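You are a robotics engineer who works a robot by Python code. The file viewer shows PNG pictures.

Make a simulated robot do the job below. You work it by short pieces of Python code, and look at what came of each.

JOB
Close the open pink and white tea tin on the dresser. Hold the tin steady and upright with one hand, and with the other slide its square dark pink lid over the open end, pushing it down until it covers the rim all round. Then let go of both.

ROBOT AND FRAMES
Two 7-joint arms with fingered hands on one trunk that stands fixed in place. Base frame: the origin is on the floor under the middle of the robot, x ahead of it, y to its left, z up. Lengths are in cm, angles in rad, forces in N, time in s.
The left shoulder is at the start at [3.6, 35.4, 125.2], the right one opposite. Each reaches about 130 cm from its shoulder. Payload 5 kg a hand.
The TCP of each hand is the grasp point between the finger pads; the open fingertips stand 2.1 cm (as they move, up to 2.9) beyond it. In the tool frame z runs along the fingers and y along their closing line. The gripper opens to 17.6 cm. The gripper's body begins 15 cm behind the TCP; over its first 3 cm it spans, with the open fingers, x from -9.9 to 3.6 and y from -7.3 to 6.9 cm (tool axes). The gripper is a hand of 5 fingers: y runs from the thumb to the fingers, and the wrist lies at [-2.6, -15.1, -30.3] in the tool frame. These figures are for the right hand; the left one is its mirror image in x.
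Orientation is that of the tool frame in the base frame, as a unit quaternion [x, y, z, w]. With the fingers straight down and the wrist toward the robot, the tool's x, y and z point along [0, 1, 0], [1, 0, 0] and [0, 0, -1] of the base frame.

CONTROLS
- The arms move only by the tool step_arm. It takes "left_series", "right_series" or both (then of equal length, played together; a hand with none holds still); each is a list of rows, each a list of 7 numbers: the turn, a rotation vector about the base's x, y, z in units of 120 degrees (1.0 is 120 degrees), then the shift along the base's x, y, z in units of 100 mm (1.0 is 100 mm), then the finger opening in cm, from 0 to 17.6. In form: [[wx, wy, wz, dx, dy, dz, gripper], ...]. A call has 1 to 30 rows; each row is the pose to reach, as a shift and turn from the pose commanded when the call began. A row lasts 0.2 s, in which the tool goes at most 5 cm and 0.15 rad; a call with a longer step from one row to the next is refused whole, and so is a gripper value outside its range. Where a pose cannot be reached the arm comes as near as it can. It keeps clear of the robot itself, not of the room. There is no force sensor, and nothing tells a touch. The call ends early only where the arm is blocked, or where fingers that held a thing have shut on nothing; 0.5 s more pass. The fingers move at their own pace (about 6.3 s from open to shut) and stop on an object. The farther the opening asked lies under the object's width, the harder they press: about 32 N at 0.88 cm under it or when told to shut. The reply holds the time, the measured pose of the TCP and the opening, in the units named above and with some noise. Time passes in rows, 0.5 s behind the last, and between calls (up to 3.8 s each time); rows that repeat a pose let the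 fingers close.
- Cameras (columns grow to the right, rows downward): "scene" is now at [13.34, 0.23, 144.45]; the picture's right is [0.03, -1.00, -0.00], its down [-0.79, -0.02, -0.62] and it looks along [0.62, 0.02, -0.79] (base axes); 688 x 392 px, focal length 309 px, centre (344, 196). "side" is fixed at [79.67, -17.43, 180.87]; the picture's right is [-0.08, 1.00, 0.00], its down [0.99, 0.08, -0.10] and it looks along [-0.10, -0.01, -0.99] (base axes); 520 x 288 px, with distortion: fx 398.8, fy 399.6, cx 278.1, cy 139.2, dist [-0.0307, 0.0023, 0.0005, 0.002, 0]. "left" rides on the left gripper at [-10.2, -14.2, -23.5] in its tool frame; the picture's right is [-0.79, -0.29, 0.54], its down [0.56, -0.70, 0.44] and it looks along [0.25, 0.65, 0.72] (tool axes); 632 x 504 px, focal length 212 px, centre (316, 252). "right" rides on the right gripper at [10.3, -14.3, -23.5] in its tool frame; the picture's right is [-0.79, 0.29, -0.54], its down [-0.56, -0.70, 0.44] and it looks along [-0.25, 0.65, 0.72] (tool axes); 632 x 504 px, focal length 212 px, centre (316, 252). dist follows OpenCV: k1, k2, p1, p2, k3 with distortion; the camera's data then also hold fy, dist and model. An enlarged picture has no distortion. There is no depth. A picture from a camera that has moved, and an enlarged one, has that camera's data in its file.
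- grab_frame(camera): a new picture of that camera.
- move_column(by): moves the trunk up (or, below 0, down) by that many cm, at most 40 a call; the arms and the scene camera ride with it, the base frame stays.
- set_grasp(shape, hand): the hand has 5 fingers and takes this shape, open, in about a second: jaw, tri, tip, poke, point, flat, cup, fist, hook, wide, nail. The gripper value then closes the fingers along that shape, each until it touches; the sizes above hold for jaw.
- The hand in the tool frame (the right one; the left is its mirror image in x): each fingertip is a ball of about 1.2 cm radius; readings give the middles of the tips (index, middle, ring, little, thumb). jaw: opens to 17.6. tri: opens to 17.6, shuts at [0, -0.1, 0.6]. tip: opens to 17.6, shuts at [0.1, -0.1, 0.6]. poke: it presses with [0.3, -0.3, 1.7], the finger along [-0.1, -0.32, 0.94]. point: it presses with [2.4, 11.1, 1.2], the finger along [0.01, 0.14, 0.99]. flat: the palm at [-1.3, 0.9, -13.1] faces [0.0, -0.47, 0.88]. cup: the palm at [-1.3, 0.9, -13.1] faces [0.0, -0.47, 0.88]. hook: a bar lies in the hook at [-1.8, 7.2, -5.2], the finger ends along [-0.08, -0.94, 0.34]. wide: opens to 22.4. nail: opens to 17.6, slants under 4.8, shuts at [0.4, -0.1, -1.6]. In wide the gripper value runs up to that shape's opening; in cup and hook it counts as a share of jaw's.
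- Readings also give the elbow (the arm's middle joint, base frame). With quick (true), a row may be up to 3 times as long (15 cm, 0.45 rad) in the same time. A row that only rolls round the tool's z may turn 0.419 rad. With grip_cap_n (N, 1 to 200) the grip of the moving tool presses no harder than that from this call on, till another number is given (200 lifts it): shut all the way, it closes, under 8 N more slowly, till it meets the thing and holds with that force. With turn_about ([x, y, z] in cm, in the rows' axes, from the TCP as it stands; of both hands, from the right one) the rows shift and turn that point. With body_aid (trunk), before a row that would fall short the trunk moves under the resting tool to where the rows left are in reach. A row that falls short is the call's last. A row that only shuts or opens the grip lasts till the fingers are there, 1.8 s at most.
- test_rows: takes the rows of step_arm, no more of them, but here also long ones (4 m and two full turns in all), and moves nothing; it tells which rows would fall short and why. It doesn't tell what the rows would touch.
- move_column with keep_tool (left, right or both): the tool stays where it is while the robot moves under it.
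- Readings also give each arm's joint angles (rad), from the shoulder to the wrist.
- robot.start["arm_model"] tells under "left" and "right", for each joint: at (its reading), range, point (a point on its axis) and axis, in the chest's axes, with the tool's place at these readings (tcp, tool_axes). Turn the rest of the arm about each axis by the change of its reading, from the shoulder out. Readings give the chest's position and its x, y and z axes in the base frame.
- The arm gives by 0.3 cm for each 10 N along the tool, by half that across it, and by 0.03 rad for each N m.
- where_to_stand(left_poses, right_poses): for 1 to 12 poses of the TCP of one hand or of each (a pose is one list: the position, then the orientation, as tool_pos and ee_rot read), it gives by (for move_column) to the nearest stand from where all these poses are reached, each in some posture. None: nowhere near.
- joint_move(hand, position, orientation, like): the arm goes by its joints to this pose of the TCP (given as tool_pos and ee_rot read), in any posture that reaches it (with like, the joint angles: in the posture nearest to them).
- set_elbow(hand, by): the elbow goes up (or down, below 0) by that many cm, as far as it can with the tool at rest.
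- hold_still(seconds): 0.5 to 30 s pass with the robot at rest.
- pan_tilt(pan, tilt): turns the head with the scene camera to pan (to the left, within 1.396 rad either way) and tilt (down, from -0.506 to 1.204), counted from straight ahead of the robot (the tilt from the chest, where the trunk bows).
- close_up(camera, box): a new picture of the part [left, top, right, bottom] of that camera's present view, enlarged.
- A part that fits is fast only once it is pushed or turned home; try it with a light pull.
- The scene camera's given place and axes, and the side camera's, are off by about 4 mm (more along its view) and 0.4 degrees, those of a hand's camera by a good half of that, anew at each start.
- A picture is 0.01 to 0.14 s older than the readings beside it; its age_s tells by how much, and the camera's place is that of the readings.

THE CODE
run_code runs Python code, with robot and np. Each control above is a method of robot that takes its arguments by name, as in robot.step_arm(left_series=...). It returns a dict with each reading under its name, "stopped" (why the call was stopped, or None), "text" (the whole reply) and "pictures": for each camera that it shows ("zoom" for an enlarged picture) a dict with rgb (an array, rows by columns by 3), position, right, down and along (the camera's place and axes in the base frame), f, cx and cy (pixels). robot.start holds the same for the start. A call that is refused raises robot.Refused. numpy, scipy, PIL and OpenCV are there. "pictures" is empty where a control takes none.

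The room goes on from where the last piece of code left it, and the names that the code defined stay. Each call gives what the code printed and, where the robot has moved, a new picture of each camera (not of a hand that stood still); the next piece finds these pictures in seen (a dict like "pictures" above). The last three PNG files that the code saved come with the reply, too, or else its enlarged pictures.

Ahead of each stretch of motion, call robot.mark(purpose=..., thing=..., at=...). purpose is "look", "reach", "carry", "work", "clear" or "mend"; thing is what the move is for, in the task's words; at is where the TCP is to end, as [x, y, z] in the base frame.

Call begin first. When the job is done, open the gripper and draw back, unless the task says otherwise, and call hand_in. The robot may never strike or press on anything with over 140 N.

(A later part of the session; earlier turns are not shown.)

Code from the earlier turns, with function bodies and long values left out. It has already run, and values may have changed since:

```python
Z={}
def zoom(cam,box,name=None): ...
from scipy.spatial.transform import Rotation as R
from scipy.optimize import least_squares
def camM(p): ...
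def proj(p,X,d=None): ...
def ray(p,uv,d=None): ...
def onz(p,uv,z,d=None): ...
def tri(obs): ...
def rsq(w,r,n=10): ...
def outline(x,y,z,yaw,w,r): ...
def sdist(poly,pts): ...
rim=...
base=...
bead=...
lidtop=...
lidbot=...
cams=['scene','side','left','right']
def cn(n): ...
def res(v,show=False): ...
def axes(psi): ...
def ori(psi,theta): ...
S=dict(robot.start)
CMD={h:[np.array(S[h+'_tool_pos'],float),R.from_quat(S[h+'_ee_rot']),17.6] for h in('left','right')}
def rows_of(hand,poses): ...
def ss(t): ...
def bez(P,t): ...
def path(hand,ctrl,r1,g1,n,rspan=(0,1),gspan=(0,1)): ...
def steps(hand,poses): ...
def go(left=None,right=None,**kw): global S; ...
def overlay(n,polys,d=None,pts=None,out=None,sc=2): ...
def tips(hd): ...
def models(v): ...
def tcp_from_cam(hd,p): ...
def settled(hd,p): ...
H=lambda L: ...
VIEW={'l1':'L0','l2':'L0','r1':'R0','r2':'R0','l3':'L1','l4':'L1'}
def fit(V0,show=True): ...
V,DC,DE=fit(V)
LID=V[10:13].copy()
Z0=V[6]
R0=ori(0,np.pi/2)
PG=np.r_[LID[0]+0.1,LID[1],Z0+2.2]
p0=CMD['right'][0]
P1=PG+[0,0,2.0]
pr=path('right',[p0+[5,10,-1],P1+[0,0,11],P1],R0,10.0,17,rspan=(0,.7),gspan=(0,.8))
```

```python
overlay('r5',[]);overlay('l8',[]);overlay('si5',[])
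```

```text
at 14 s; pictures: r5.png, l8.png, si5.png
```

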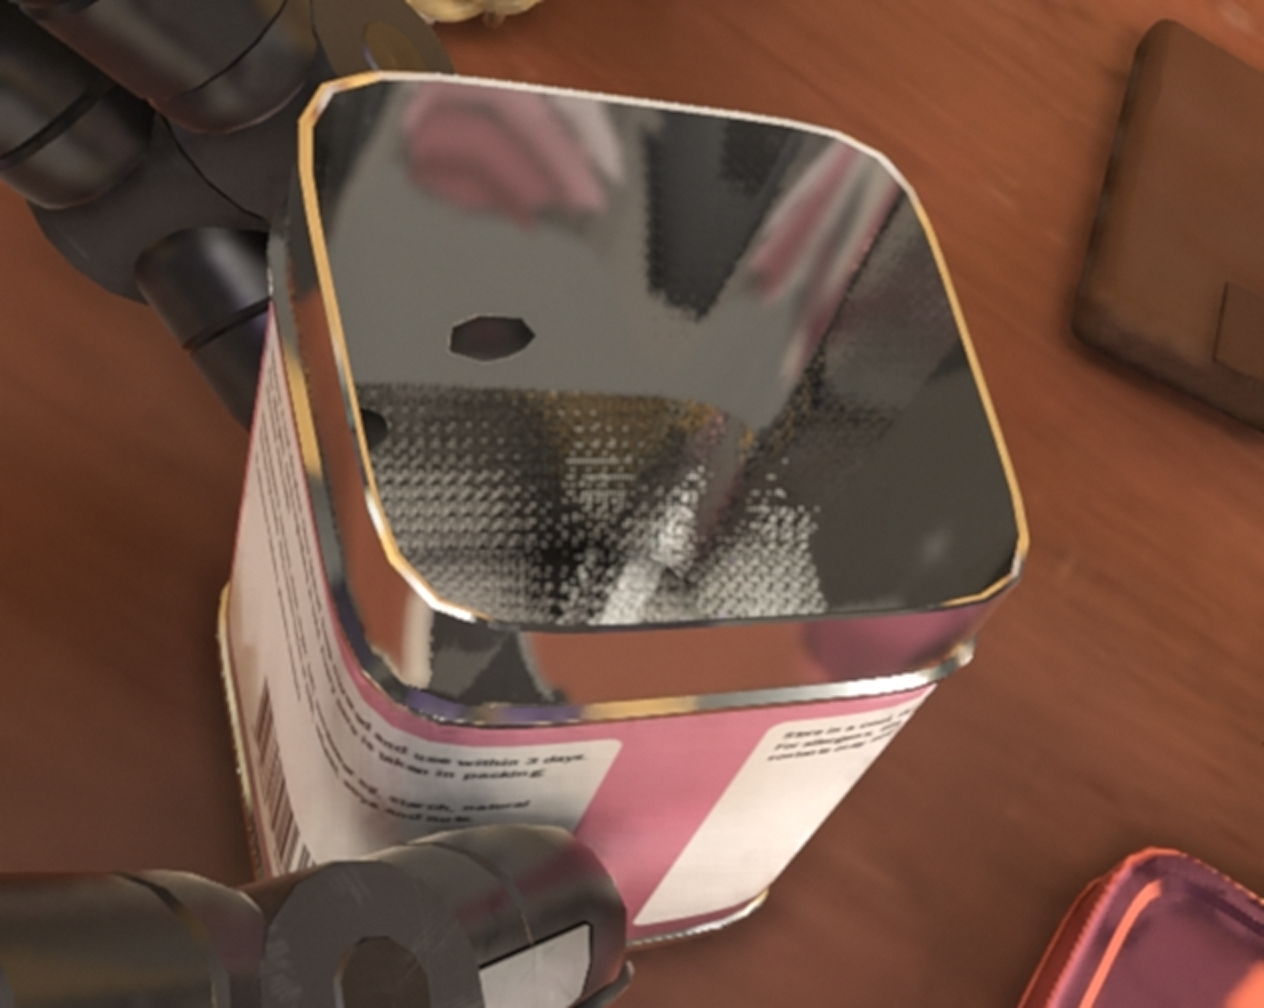

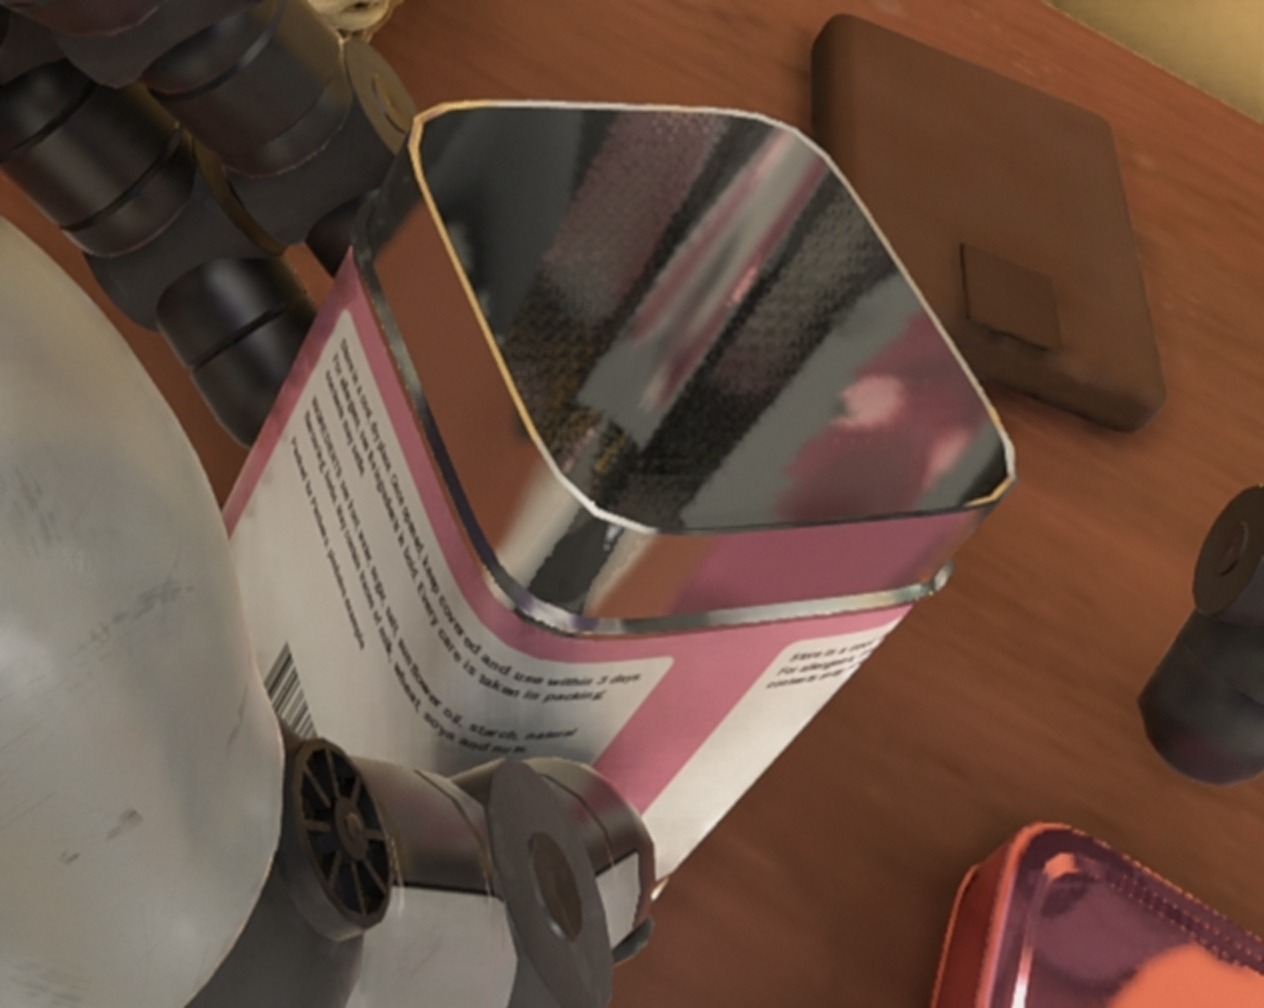

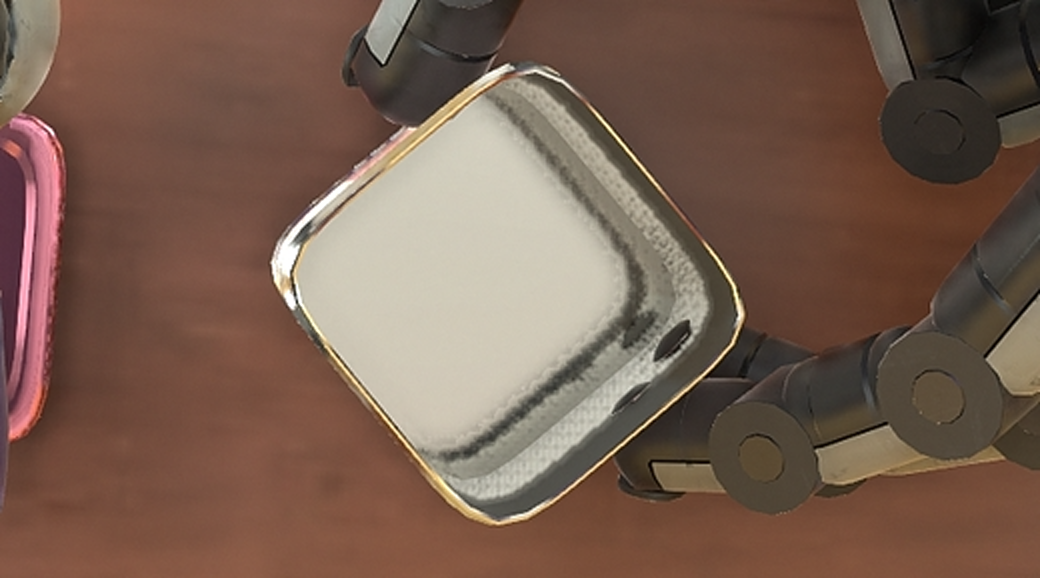

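```python
def sdist(poly,pts):
    q=np.array(pts,float)[:,None,:]; A=poly;B=np.roll(poly,-1,0);D=B-A
    area=np.sum(A[:,0]*B[:,1]-A[:,1]*B[:,0])
    t=np.clip(((q-A)*D).sum(2)/((D*D).sum(1)+1e-12),0,1); C=A+D*t[...,None]; dd=np.linalg.norm(q-C,axis=2); i=dd.argmin(1); k=np.arange(len(i))
    w=q[:,0]-A[i]; s=np.sign(D[i,0]*w[:,1]-D[i,1]*w[:,0])*np.sign(area)
    return -s*dd[k,i]
OBS=[]
for nm,SS in(('rim',rim),('base',base),('bead',bead)):
    for n,p in SS.items(): OBS.append((n,'tin0',nm,p))
for nm,SS in(('lt',lidtop),('lb',lidbot)):
    for n,p in SS.items(): OBS.append((n,'lid0',nm,p))
OBS+=[('r5','tin1','rim',H([(380,71),(450,74),(550,88),(650,102),(750,117),(840,131),(885,154),(917,190),(940,245),(975,350),(1010,460),(1022,500),(1029,543),(1021,578),(990,601),(940,610),(800,618),(650,628),(520,633),(430,607),(388,560),(365,505),(335,355),(305,210),(299,125),(322,84)])),
('r5','tin1','bead',H([(268,260),(280,350),(305,470),(330,600),(360,670),(405,710),(460,726),(560,726),(700,712),(820,701),(920,688),(970,662)])),
('r5','tin1','base',H([(220,610),(222,680),(240,790),(640,947),(700,938),(745,922),(768,897)])),
('l8','tin1','rim',H([(480,100),(600,103),(700,107),(740,110),(795,128),(830,158),(890,248),(950,337),(995,410),(1013,447),(1015,482),(995,504),(950,514),(830,524),(720,531),(660,533),(595,515),(555,483),(525,435),(480,330),(440,238),(409,150),(416,117)])),
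('l8','tin1','bead',H([(354,240),(385,330),(425,440),(470,545),(515,603),(580,633),(700,628),(800,615),(900,604),(945,585)])),
('l8','tin1','base',H([(657,903),(667,886)])),
('si5','tin1','rim',H([(545,70),(580,93),(640,168),(700,242),(738,292),(745,320),(728,355),(660,415),(590,473),(540,513),(495,524),(460,503),(400,435),(340,357),(298,300),(295,262),(330,217),(400,160),(470,98)])),
('r4','lid0','lt',H([(535,232),(600,264),(680,316),(760,367),(795,405),(801,450),(780,520),(750,615),(600,690),(520,645),(430,595),(385,545),(388,485),(440,375),(495,260)])),
('r4','lid0','lb',H([(460,285),(420,360),(375,450),(338,530),(352,585),(390,620),(460,660),(525,699)])),
('l7','lid0','lt',H([(465,334),(550,376),(650,438),(715,485),(738,545),(739,650),(540,697),(450,640),(405,575),(412,490),(435,365)])),
('l7','lid0','lb',H([(400,385),(380,475),(360,575),(385,645),(460,700),(540,752)])),
]
VIEW.update(r4='R1',r5='R1',l7='L2',l8='L2')
T1=tips('right')
PTS=[('r4',T1[0],(700/2,149/2)),('r4',T1[1],(819/2,229/2)),('l7',T1[0],(592/2,253/2)),('l7',T1[1],(707/2,320/2)),('sc4',T1[0],(577/2,250/2)),('sc4',T1[1],(702/2,250/2))]
PAR={'tin':np.array([11.25,7.29,1.34,7.5,9.37,7.5]),'lid':np.array([1.59,7.54,1.37,7.79]),'z0':np.array([Z0]),
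 'tin0':np.r_[V[0],V[1],Z0,0,0,V[3]],'tin1':np.r_[V[0],V[1],Z0,0,0,V[3]],'lid0':np.r_[V[10],V[11],Z0,0,0,0]}
for c in cams: PAR[c]=DC[c].copy()
def pose_of(a): return a[:3],R.from_rotvec([a[3],a[4],0])*R.from_euler('z',a[5])
def curve(P,obj,nm):
    ht,w,r_,wb,hb,wbd=P['tin']; lh,lw,lr,lwb=P['lid']
    c={'rim':lambda:rsq(w,r_,6)+[0,0,ht],'base':lambda:rsq(wb,r_+(wb-w)/2,6)+[0,0,.1],'bead':lambda:rsq(wbd,r_+(wbd-w)/2,6)+[0,0,hb],
       'lt':lambda:rsq(lw,lr,6)+[0,0,lh],'lb':lambda:rsq(lwb,lr+(lwb-lw)/2,6)+[0,0,.05]}[nm]()
    p,rr=pose_of(P[obj]); return rr.apply(c)+p
FLAT={'tin0':1e-3,'lid0':1e-3,'tin1':0.05}
EXTRA=[]
def dcam(P,n): return P[cn(n)]+(P[VIEW[n]] if n in VIEW else 0)
def bundle(free=None,show=()):
    for vw in set(VIEW.values()): PAR.setdefault(vw,np.zeros(6))
    keys=free or list(PAR); idx=np.cumsum([0]+[len(PAR[k]) for k in keys])
    def un(v): 
        P=dict(PAR); P.update({k:v[idx[i]:idx[i+1]] for i,k in enumerate(keys)}); return P
    def res(v,pr=False):
        P=un(v); out=[]; cache={}
        for n,obj,nm,pts in OBS:
            if (obj,nm) not in cache: cache[obj,nm]=curve(P,obj,nm)
            e=sdist(proj(Z[n],cache[obj,nm],dcam(P,n)),pts); out+=list(e/1.5)
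            if pr and (n in show): print(n,obj,nm,np.round(e,1))
        for n,X,uv in PTS:
            e=proj(Z[n],X,dcam(P,n))[0]-uv; out+=list(e/2.5)
            if pr and n in show: print(n,'pt',np.round(e,1))
        for c in cams:
            s=1 if c in('scene','side') else .6
            out+=list(P[c][:3]/(np.array([.3,.3,.5])*s))+list(P[c][3:]/(0.005*s))
        for c in sorted(set(VIEW.values())): out+=list(P[c][:3]/.1)+list(P[c][3:]/.002)
        for o,s in FLAT.items(): out+=[(P[o][2]-P['z0'][0])/s,P[o][3]/(s/3),P[o][4]/(s/3)]
        for f in EXTRA: out+=list(f(P))
        return np.array(out)
    sol=least_squares(res,np.concatenate([PAR[k] for k in keys]),x_scale='jac',max_nfev=25)
    PAR.update(un(sol.x)); res(sol.x,True)
    sd=np.sqrt(np.diag(np.linalg.pinv(sol.jac.T@sol.jac,rcond=1e-15)))
    for i,k in enumerate(keys): print(k,np.round(PAR[k],3),'+-',np.round(sd[idx[i]:idx[i+1]],3))
np.set_printoptions(suppress=True,linewidth=200)
import time;t=time.time()
bundle(show=('r4','r5','l7','l8','si5','sc4'));print(time.time()-t)
```

```text
r5 tin1 rim [-1.   0.4  0.  -0.4 -1.3 -0.3  1.   0.2  0.7  1.   0.5 -0.  -1.   0.6 -1.2 -1.2 -1.2 -0.5 -0.6  0.8 -2.   0.2  0.4  1.1 -1.5  1.3]
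r5 tin1 bead [-1.2  1.1 -0.2 -0.6  0.5  2.3  0.7  1.9  1.1  0.9 -0.2  1.4]
r5 tin1 base [-0.6  1.2  1.2 -1.8 -1.2 -0.2  0.2]
l8 tin1 rim [ 0.5  0.8  0.4 -0.2  0.2 -0.7 -0.6  0.9  0.3 -0.5  0.2 -0.5  0.7  0.5 -0.7 -1.4 -0.1  0.3  1.1  0.8  0.8 -1.1  0.4]
l8 tin1 bead [-0.7 -0.3  1.1 -0.4  0.1 -0.1  1.4  0.5  0.5  0.8]
l8 tin1 base [0.9 0.8]
si5 tin1 rim [ 0.3 -1.1 -1.7 -1.8 -0.7  1.4  0.4  0.9  1.   0.9  0.8 -1.3  0.1 -0.9 -0.7 -0.3 -0.4 -0.5  1.4]
r4 lid0 lt [ 1.9 -0.4  0.1  0.9  0.7 -0.4 -1.1 -1.6 -1.3 -0.7  0.3  0.1 -1.  -0.3  0.6]
r4 lid0 lb [-1.5 -1.  -1.2  0.5  0.1  0.2  0.2  1. ]
l7 lid0 lt [0.1 0.2 0.  0.8 0.2 0.1 0.4 1.1 0.5 0.5 1.1]
l7 lid0 lb [-0.1  0.1  0.1 -0.3 -1.4 -1.6]
r4 pt [1.7 0.3]
r4 pt [ 0.2 -1.1]
l7 pt [-0.1  0.6]
l7 pt [-1.   0.1]
sc4 pt [ 0.  -0.3]
sc4 pt [-0.3  0.1]
tin [11.229  7.269  1.312  7.513  9.379  7.563] +- [0.042 0.024 0.023 0.039 0.044 0.036]
lid [1.573 7.527 1.332 7.784] +- [0.025 0.023 0.025 0.032]
z0 [80.078] +- [0.14]
tin0 [ 81.255 -10.502  80.078  -0.     -0.      0.76 ] +- [0.12  0.053 0.14  0.    0.    0.004]
tin1 [ 81.192 -10.716  80.065  -0.007  -0.002   0.766] +- [0.125 0.057 0.138 0.002 0.003 0.004]
lid0 [ 82.002 -24.108  80.078  -0.     -0.      0.001] +- [0.12  0.066 0.14  0.    0.    0.003]
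scene [0.209 0.09  0.44  0.005 0.004 0.003] +- [0.202 0.194 0.238 0.002 0.002 0.002]
side [-0.253 -0.211  0.515 -0.003  0.003  0.004] +- [0.217 0.239 0.241 0.003 0.002 0.003]
left [-0.044 -0.16  -0.013 -0.001  0.001 -0.005] +- [0.088 0.08  0.141 0.002 0.002 0.002]
right [-0.066 -0.063 -0.016  0.    -0.001  0.003] +- [0.099 0.095 0.149 0.002 0.002 0.002]
L0 [-0.021 -0.007 -0.111 -0.003 -0.002  0.001] +- [0.079 0.083 0.078 0.002 0.002 0.001]
L2 [-0.009 -0.011  0.066  0.     0.001 -0.002] +- [0.07  0.072 0.072 0.002 0.002 0.002]
R0 [ 0.025 -0.014 -0.038 -0.001  0.     0.002] +- [0.088 0.085 0.085 0.002 0.002 0.002]
R1 [-0.046 -0.005  0.037  0.002 -0.001 -0.   ] +- [0.08  0.079 0.084 0.002 0.002 0.002]
L1 [ 0.016 -0.032  0.043  0.002  0.001 -0.001] +- [0.068 0.07  0.07  0.002 0.002 0.001]
1.866133689880371
at 14 s; pictures: none, as the robot has not moved
```

```python
Z0=float(PAR['z0'][0])
RG=R.from_rotvec([0,-0.03,0])*R0
PG=np.array([82.2,-24.08,82.0])
robot.mark(purpose="reach",thing="square dark pink lid",at=[float(a) for a in PG])
pr=path('right',[PG],RG,9.2,5)
go(right=pr+[(PG,RG,0.0)],grip_cap_n=15)
```

```text
clock: 16.8
left_tool_pos: [79.86, -8.71, 85.48]
left_ee_rot: [0.349, 0.817, -0.182, 0.422]
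left_opening: 6.47
left_shape: tri
left_fingertips: [[-1.53, 4.48, 0.75], [1.51, 4.35, 0.75], [4.39, -0.69, -11.46], [6.49, -1.03, -12.46], [-0.02, -5.04, 0.49]]
left_joint angles: [0.78, 0.209, -1.169, 1.88, -0.255, -1.482, 2.311]
left_elbow: [37.35, 42.39, 88.78]
right_tool_pos: [82.0, -24.28, 82.31]
right_ee_rot: [0.706, 0.708, 0.007, 0.008]
right_opening: 7.42
right_shape: tri
right_fingertips: [[1.51, 4.72, 0.74], [-1.57, 4.69, 0.72], [-4.34, -1.23, -10.65], [-6.38, -1.18, -11.76], [-0.07, -5.54, 0.52]]
right_joint angles: [0.901, 0.588, -0.855, 1.874, 0.496, -1.518, 0.869]
right_elbow: [37.13, -60.78, 97.96]
right joints allow a turn about the tool's z of: [0.873, -3.491]
trunk travel left (down, up): [-41.1, 39.0]
chest position: [3.37, 0.03, 125.38]
chest axes: [[0.9969, -0.0001, -0.0783], [0.0001, 1.0, 0.0], [0.0783, 0.0, 0.9969]]
head pan, tilt: [0.031, 0.894]
stopped: None
left err [-0.14  0.26  0.18] [0.0018 0.0056 0.0015]
right err [-0.2  -0.2   0.31] [-0.0015  0.0088  0.0028]
at 17 s; pictures: scene, right, side
```

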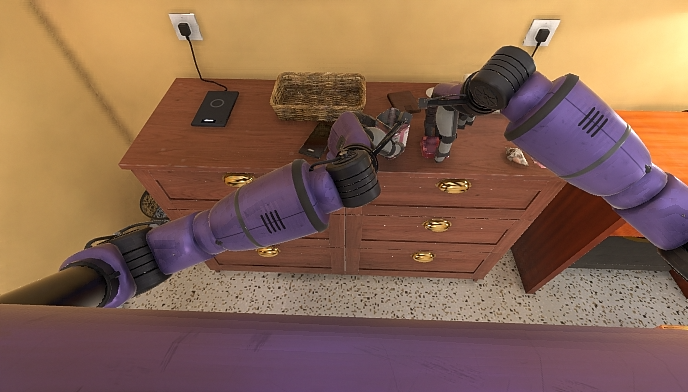

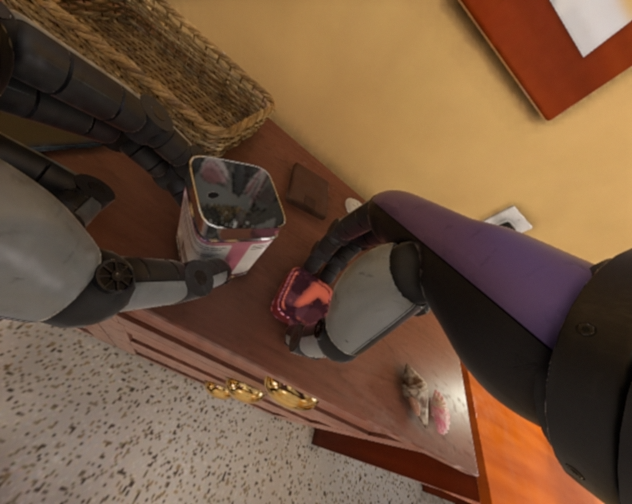

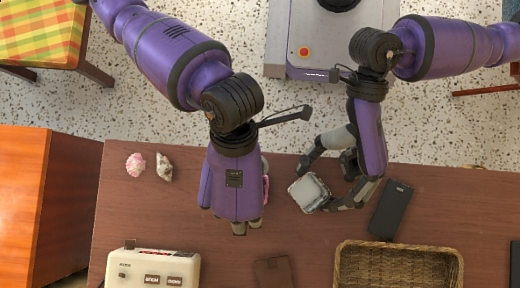

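```python
zoom('right',[245,240,365,370],'r6'); zoom('left',[345,280,485,430],'l9'); zoom('scene',[408,115,468,168],'sc6')
settled('right',Z['r6'])
def lidc(o): return [curve(PAR,o,'lt'),curve(PAR,o,'lb')]
def tinc(o): return [curve(PAR,o,'rim'),curve(PAR,o,'bead'),curve(PAR,o,'base')]
overlay('r6',lidc('lid0'),PAR['right']+PAR['R1'],tips('right'));overlay('l9',lidc('lid0'),PAR['left']+PAR['L2'],tips('right'));overlay('sc6',lidc('lid0'),PAR['scene'],tips('right'))
```

```text
r6 (504, 632, 3) {'position': array([ 67.  , -14.05, 105.44]), 'right': array([ 0.2791, -0.7889,  0.5475]), 'down': array([-0.6909, -0.5609, -0.4561]), 'along': array([ 0.6669, -0.251 , -0.7017]), 'f': 820.0, 'cx': 358.6, 'cy': 46.5, 'age_s': 0.05}
l9 (504, 632, 3) {'position': array([ 60.39,  -9.08, 107.52]), 'right': array([ 0.4104, -0.8484,  0.3344]), 'down': array([-0.4824, -0.5132, -0.7098]), 'along': array([ 0.7738,  0.1299, -0.6199]), 'f': 710.7, 'cx': -16.6, 'cy': -94.1, 'age_s': 0.044}
sc6 (392, 688, 3) {'position': array([ 13.3 ,   0.24, 144.5 ]), 'right': array([ 0.0316, -0.9995, -0.0004]), 'down': array([-0.7874, -0.0246, -0.6159]), 'along': array([ 0.6156,  0.0198, -0.7878]), 'f': 2287.4, 'cx': -351.2, 'cy': 599.1, 'age_s': 0.044}
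right settled [ 81.88 -23.97  82.17] err [-0.32  0.11  0.17] [-0.0005  0.0064  0.0031]
at 17 s; pictures: r6.png, l9.png, sc6.png
```

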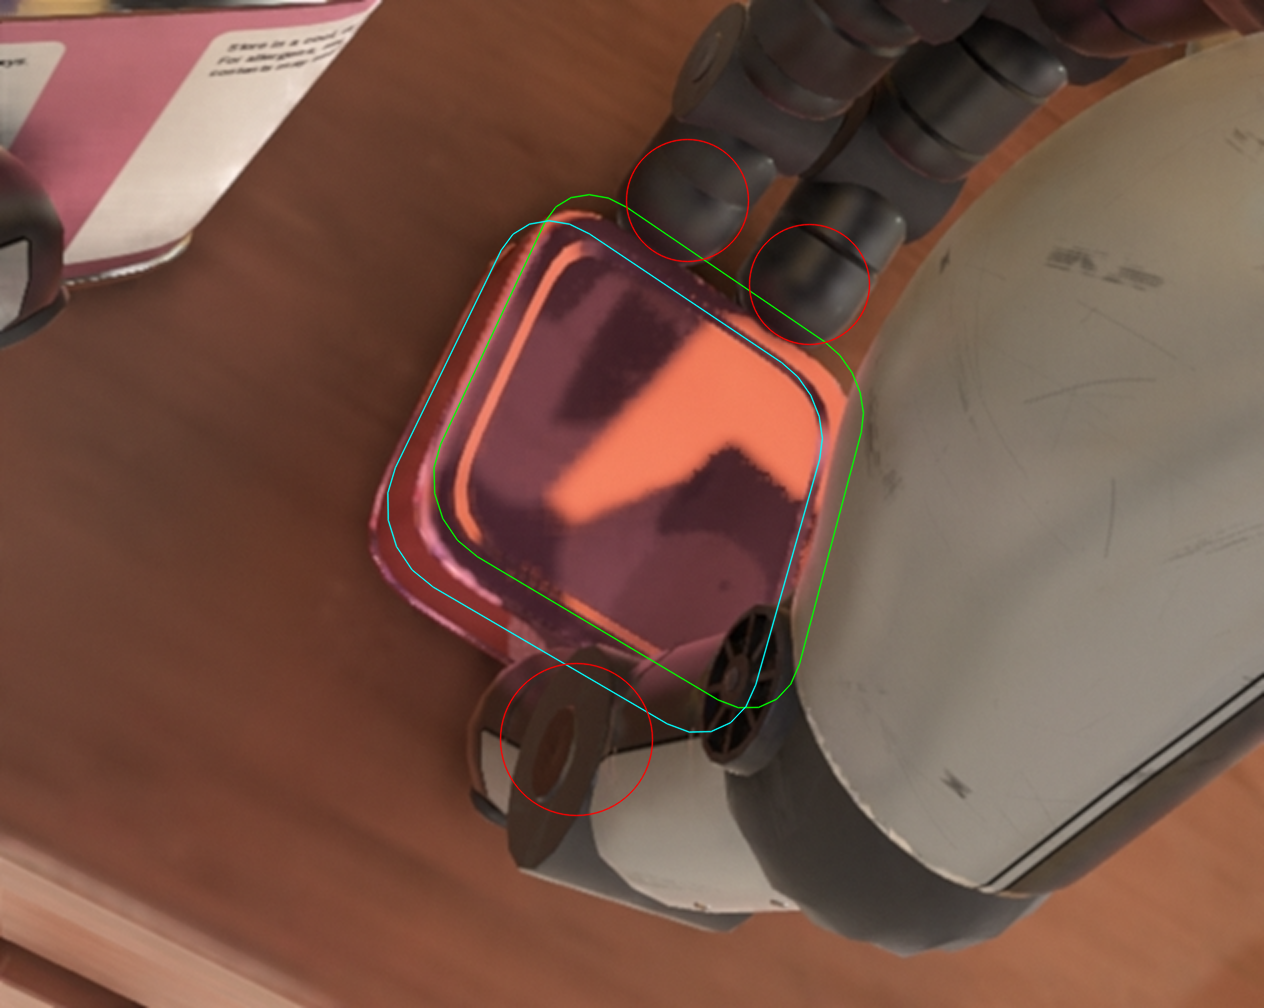

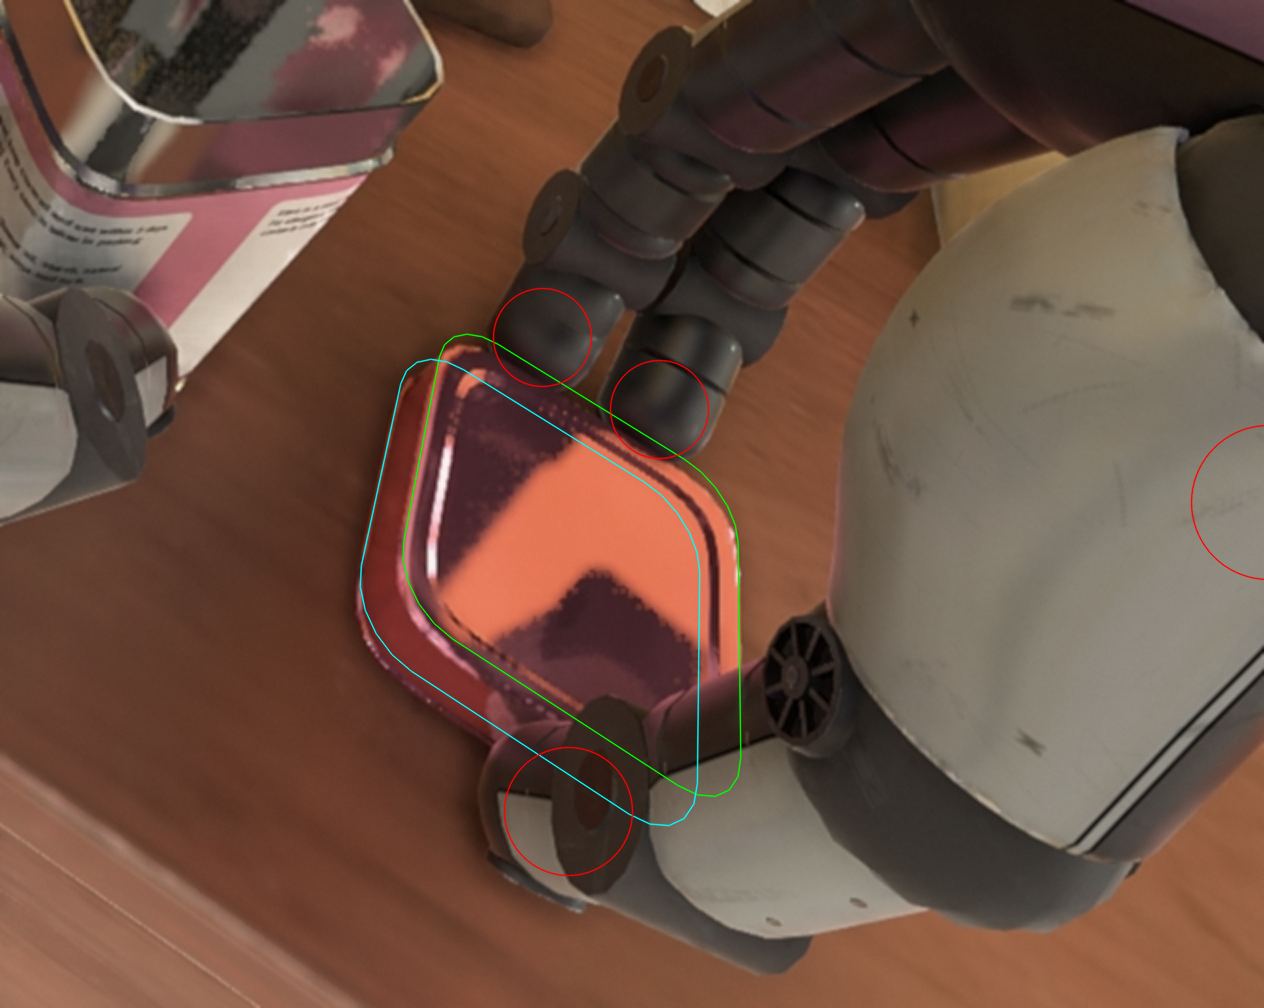

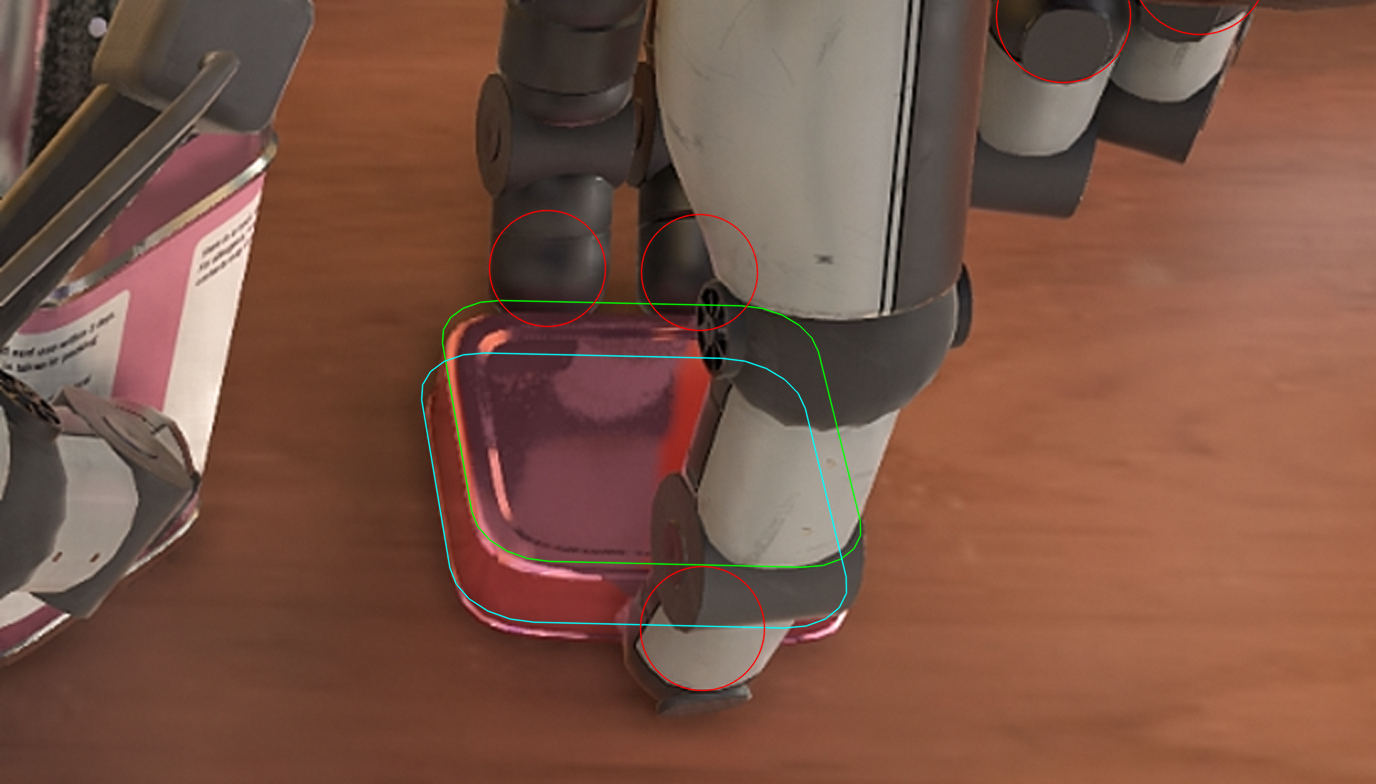

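```python
p,rr=pose_of(PAR['tin1']); RIM=p+rr.apply([0,0,PAR['tin'][0]]); TYAW=PAR['tin1'][5]; u,h=axes(TYAW)
RH=R.from_euler('z',TYAW)*R.from_rotvec([0,-0.023,0])*R0
PH=RIM+0.35*u+0.15*h+[0,0,2.2+1.0]+np.array([0.1,0,0])
print(RIM,PH)
pr=path('right',[PG+[0,0,9],PG+[0,-1,20],PH+[0,-1.5,7],PH],RH,0.0,22,rspan=(.2,.85))
print(steps('right',pr))
lo=RG.inv().apply(curve(PAR,'lid0','lb')+[-.35,0,0]-[82.0,-24.28,82.3])
for p,r_,g in pr:
    c=p+r_.apply(lo); d=sdist(curve(PAR,'tin1','rim')[:,:2],c[:,:2]).min()
    print(np.round(p,1),'side gap',round(d,1),'over rim',round(c[:,2].min()-RIM[2],1))
print(robot.test_rows(right_series=rows_of('right',pr+[(PH-[0,0,3.5],RH,0)]))['text'])
```

```text
[ 81.16398891 -10.6423982   91.29397186] [ 81.620187   -10.50777679  94.49397186]
(np.float64(2.008385833098416), 0.08024277226571529)
[ 82.2 -24.1  82.2] side gap 5.0 over rim -11.2
[ 82.2 -24.1  82.8] side gap 5.0 over rim -10.6
[ 82.2 -24.1  83.8] side gap 5.0 over rim -9.6
[ 82.2 -24.1  85.2] side gap 5.0 over rim -8.3
[ 82.2 -24.1  86.8] side gap 5.0 over rim -6.6
[ 82.2 -24.   88.7] side gap 5.0 over rim -4.8
[ 82.2 -23.7  90.6] side gap 5.0 over rim -2.8
[ 82.2 -23.3  92.6] side gap 4.4 over rim -0.9
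[ 82.1 -22.7  94.4] side gap 3.6 over rim 1.0
[ 82.1 -21.8  96.1] side gap 2.6 over rim 2.6
[ 82.  -20.6  97.4] side gap 1.3 over rim 3.9
[ 82.  -19.2  98.3] side gap -0.0 over rim 4.9
[ 81.9 -17.7  98.9] side gap -1.4 over rim 5.4
[ 81.8 -16.1  99. ] side gap -2.8 over rim 5.5
[ 81.8 -14.6  98.7] side gap -3.2 over rim 5.3
[ 81.7 -13.3  98.2] side gap -2.2 over rim 4.7
[ 81.7 -12.3  97.5] side gap -1.4 over rim 4.0
[ 81.6 -11.5  96.6] side gap -0.7 over rim 3.1
[ 81.6 -11.   95.8] side gap -0.2 over rim 2.3
[ 81.6 -10.7  95.1] side gap 0.1 over rim 1.6
[ 81.6 -10.5  94.7] side gap 0.2 over rim 1.2
[ 81.6 -10.5  94.5] side gap 0.2 over rim 1.0
every row is in reach
right fingertips at the last pose, as now bent (base frame): [[83.9, -6.2, 90.5], [85.9, -8.3, 90.5], [83.4, -14.6, 101.8], [84.8, -16.1, 102.8], [77.6, -14.3, 90.5]]
at 17 s; pictures: scene, side
```

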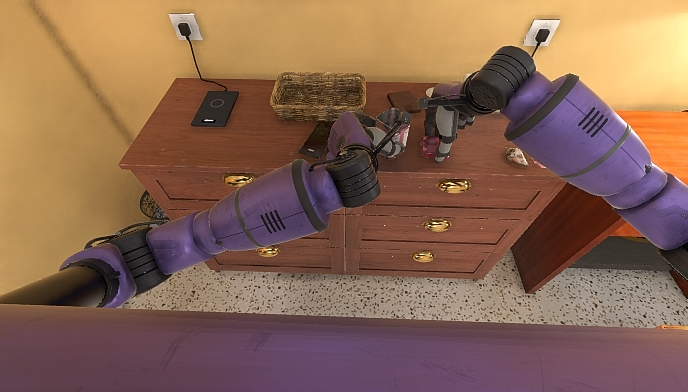

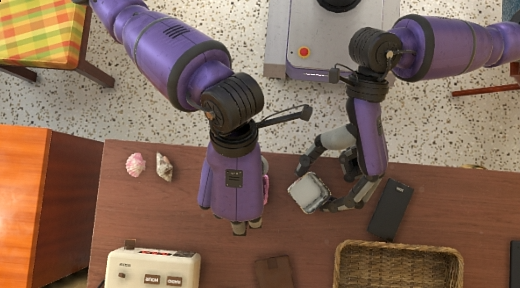

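```python
PH=PH+[0,0,0.3]
pr=path('right',[PG+[0,0,9],PG+[0,-1,18.5],PH+[0,-1.5,5.5],PH],RH,0.0,20,rspan=(.2,.85))
robot.mark(purpose="carry",thing="square dark pink lid",at=[float(a) for a in PH])
go(right=pr)
```

```text
clock: 18.6
left_tool_pos: [79.87, -8.71, 85.49]
left_ee_rot: [0.349, 0.816, -0.182, 0.423]
left_opening: 6.47
left_shape: tri
left_fingertips: [[-1.53, 4.48, 0.75], [1.51, 4.35, 0.75], [4.39, -0.69, -11.46], [6.49, -1.03, -12.46], [-0.02, -5.04, 0.49]]
left_joint angles: [0.78, 0.209, -1.169, 1.88, -0.255, -1.484, 2.309]
left_elbow: [37.35, 42.39, 88.78]
right_tool_pos: [81.95, -23.16, 92.5]
right_ee_rot: [0.658, 0.753, 0.006, 0.01]
right_opening: 5.09
right_shape: tri
right_fingertips: [[1.44, 3.44, 0.55], [-1.51, 3.37, 0.54], [-4.4, -1.05, -11.04], [-6.32, -1.16, -12.02], [0.07, -3.29, 0.31]]
right_joint angles: [1.028, 0.59, -0.806, 1.901, 0.661, -1.592, 0.74]
right_elbow: [40.15, -60.87, 102.98]
right joints allow a turn about the tool's z of: [2.443, -3.491]
trunk travel left (down, up): [-41.1, 39.0]
chest position: [3.38, 0.06, 125.34]
chest axes: [[0.9969, -0.0001, -0.0786], [0.0001, 1.0, -0.0002], [0.0786, 0.0002, 0.9969]]
head pan, tilt: [0.031, 0.894]
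stopped in row 8 (right hand): the held thing left the tool; the commanded pose is now the measured one
stopped: stopped in row 8 (right hand): the held thing left the tool; the commanded pose is now the measured one
left err [-0.13  0.26  0.19] [0.0007 0.0031 0.0011]
right err [  0.33 -12.65  -2.29] [-0.0069 -0.0024 -0.6319]
at 19 s; pictures: scene, right, side
```

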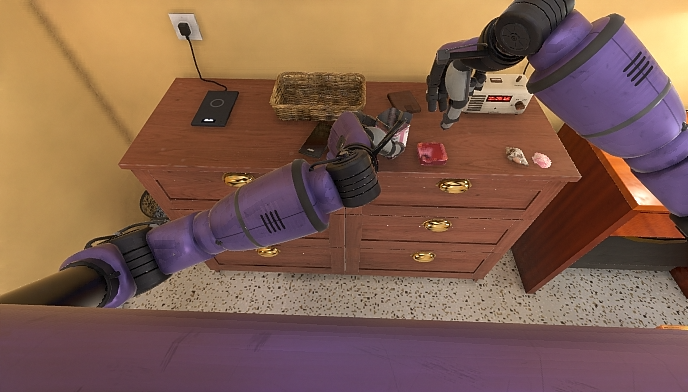

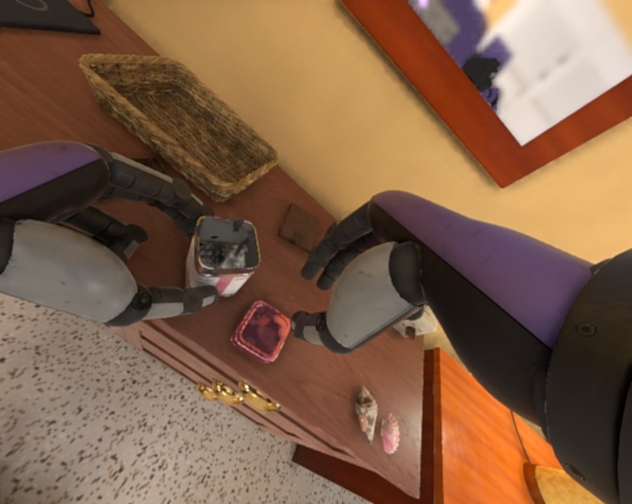

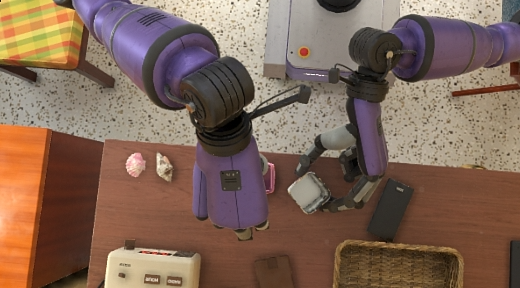

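```python
CMD['right']=[np.array(S['right_tool_pos'],float),R.from_quat(S['right_ee_rot']),5.0]
zoom('right',[220,290,305,372],'r7'); zoom('left',[340,310,460,440],'l10'); zoom('scene',[408,132,458,172],'sc7');zoom('right',[275,215,400,360],'r8');zoom('right',[175,205,275,305],'r9');zoom('left',[285,240,405,350],'l11')
settled('right',Z['r7']);settled('left',Z['l10'])
overlay('r7',[]);overlay('l10',[]);overlay('sc7',[])
```

```text
r7 (504, 632, 3) {'position': array([ 66.  , -15.  , 115.55]), 'right': array([ 0.3806, -0.7428,  0.5509]), 'down': array([-0.6118, -0.6489, -0.4523]), 'along': array([ 0.6935, -0.165 , -0.7014]), 'f': 1300.1, 'cx': 644.8, 'cy': -233.6, 'age_s': 0.049}
l10 (504, 632, 3) {'position': array([ 60.4 ,  -9.08, 107.52]), 'right': array([ 0.4103, -0.8484,  0.3344]), 'down': array([-0.4825, -0.5131, -0.7098]), 'along': array([ 0.7738,  0.1299, -0.62  ]), 'f': 820.0, 'cx': -9.7, 'cy': -224.9, 'age_s': 0.043}
sc7 (392, 688, 3) {'position': array([ 13.34,   0.23, 144.44]), 'right': array([ 0.0316, -0.9995, -0.0005]), 'down': array([-0.7876, -0.0246, -0.6158]), 'along': array([ 0.6154,  0.0199, -0.7879]), 'f': 3030.8, 'cx': -528.2, 'cy': 627.2, 'age_s': 0.043}
r8 (504, 632, 3) {'position': array([ 66.  , -15.  , 115.55]), 'right': array([ 0.3806, -0.7428,  0.5509]), 'down': array([-0.6118, -0.6489, -0.4523]), 'along': array([ 0.6935, -0.165 , -0.7014]), 'f': 735.2, 'cx': 241.3, 'cy': 128.6, 'age_s': 0.049}
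r9 (504, 632, 3) {'position': array([ 66.  , -15.  , 115.55]), 'right': array([ 0.3806, -0.7428,  0.5509]), 'down': array([-0.6118, -0.6489, -0.4523]), 'along': array([ 0.6935, -0.165 , -0.7014]), 'f': 1066.1, 'cx': 774.6, 'cy': 236.9, 'age_s': 0.049}
l11 (504, 632, 3) {'position': array([ 60.4 ,  -9.08, 107.52]), 'right': array([ 0.4103, -0.8484,  0.3344]), 'down': array([-0.4825, -0.5131, -0.7098]), 'along': array([ 0.7738,  0.1299, -0.62  ]), 'f': 969.1, 'cx': 183.1, 'cy': 55.0, 'age_s': 0.043}
right settled [ 82.04 -23.    92.3 ] err [ 0.09  0.16 -0.2 ] [0.0018 0.0003 0.0001]
left settled [79.89 -8.91 85.55] err [-0.11  0.06  0.25] [0.0016 0.0015 0.0008]
at 20 s; pictures: r7.png, l10.png, sc7.png
```

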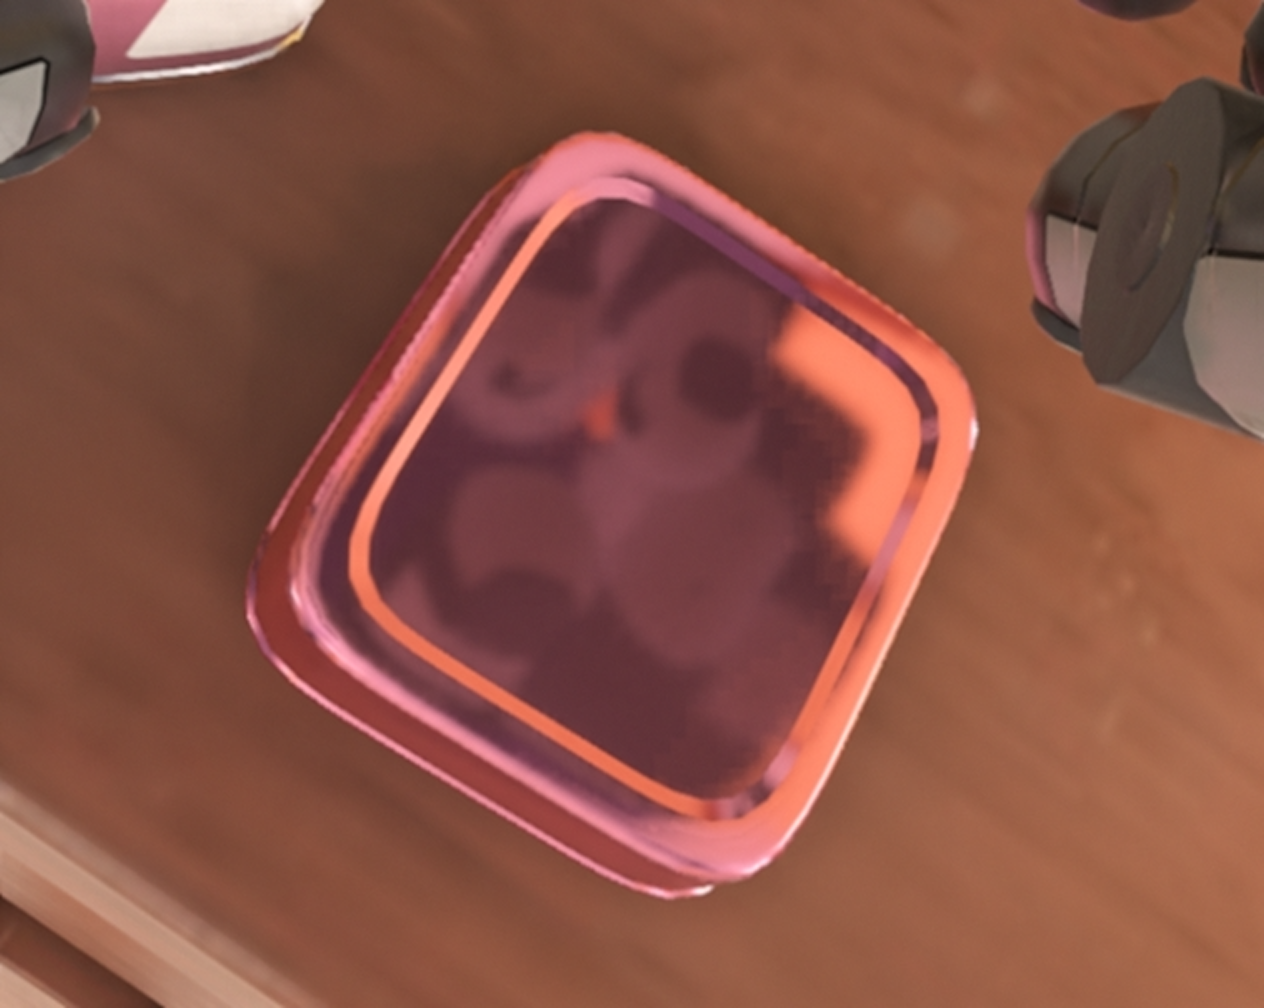

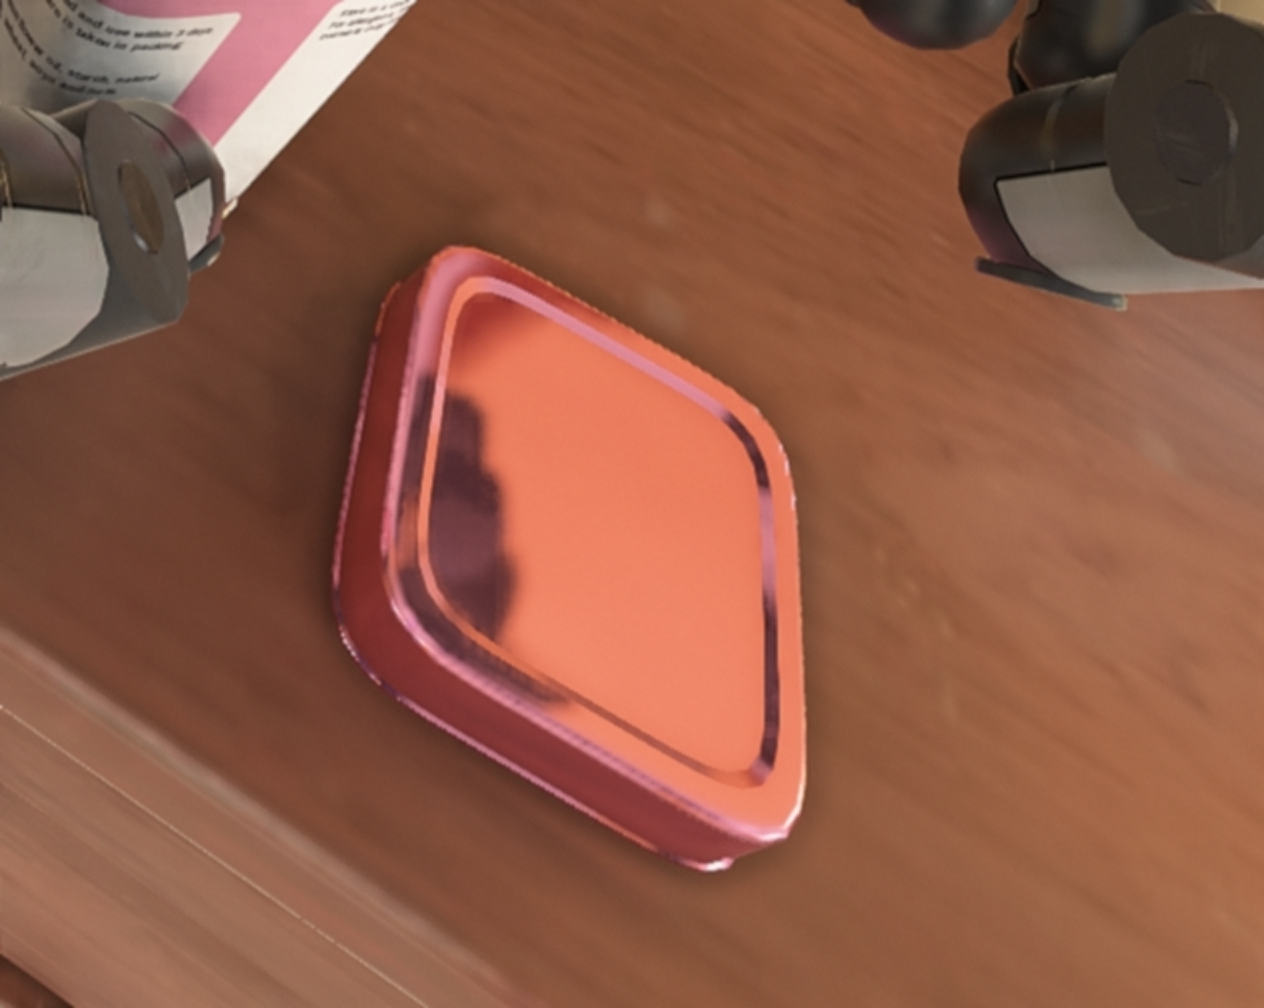

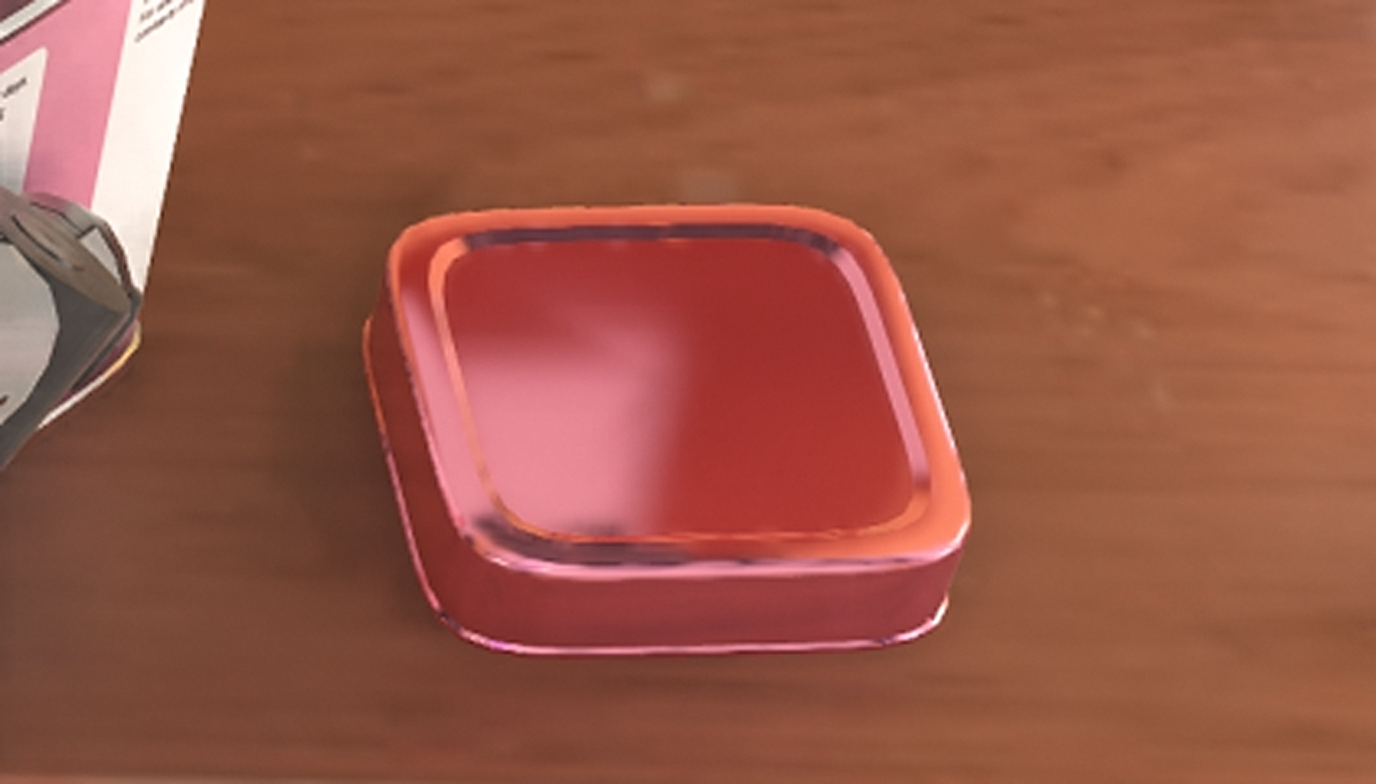

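```python
r=robot.grab_frame(camera='left'); Z['l12']=r['pictures']['left']
zoom('scene',[415,75,475,135],'sc8'); zoom('side',[285,145,355,228],'si6')
overlay('l12',[],PAR['left']+PAR['L2'],tips('right'));overlay('sc8',[],PAR['scene'],tips('right'));overlay('si6',[],PAR['side'],tips('left'),sc=3)
```

```text
sc8 (392, 688, 3) {'position': array([ 13.34,   0.23, 144.44]), 'right': array([ 0.0316, -0.9995, -0.0005]), 'down': array([-0.7876, -0.0246, -0.6158]), 'along': array([ 0.6154,  0.0199, -0.7879]), 'f': 2020.6, 'cx': -315.9, 'cy': 790.5, 'age_s': 0.043}
si6 (289, 520, 3) {'position': array([ 79.67, -17.43, 180.87]), 'right': array([-0.0818,  0.9967,  0.    ]), 'down': array([ 0.9912,  0.0813, -0.1048]), 'along': array([-0.1045, -0.0086, -0.9945]), 'f': 1388.5, 'cx': 113.9, 'cy': -20.3, 'age_s': 0.026}
at 20 s; pictures: l12.png, sc8.png, si6.png
```

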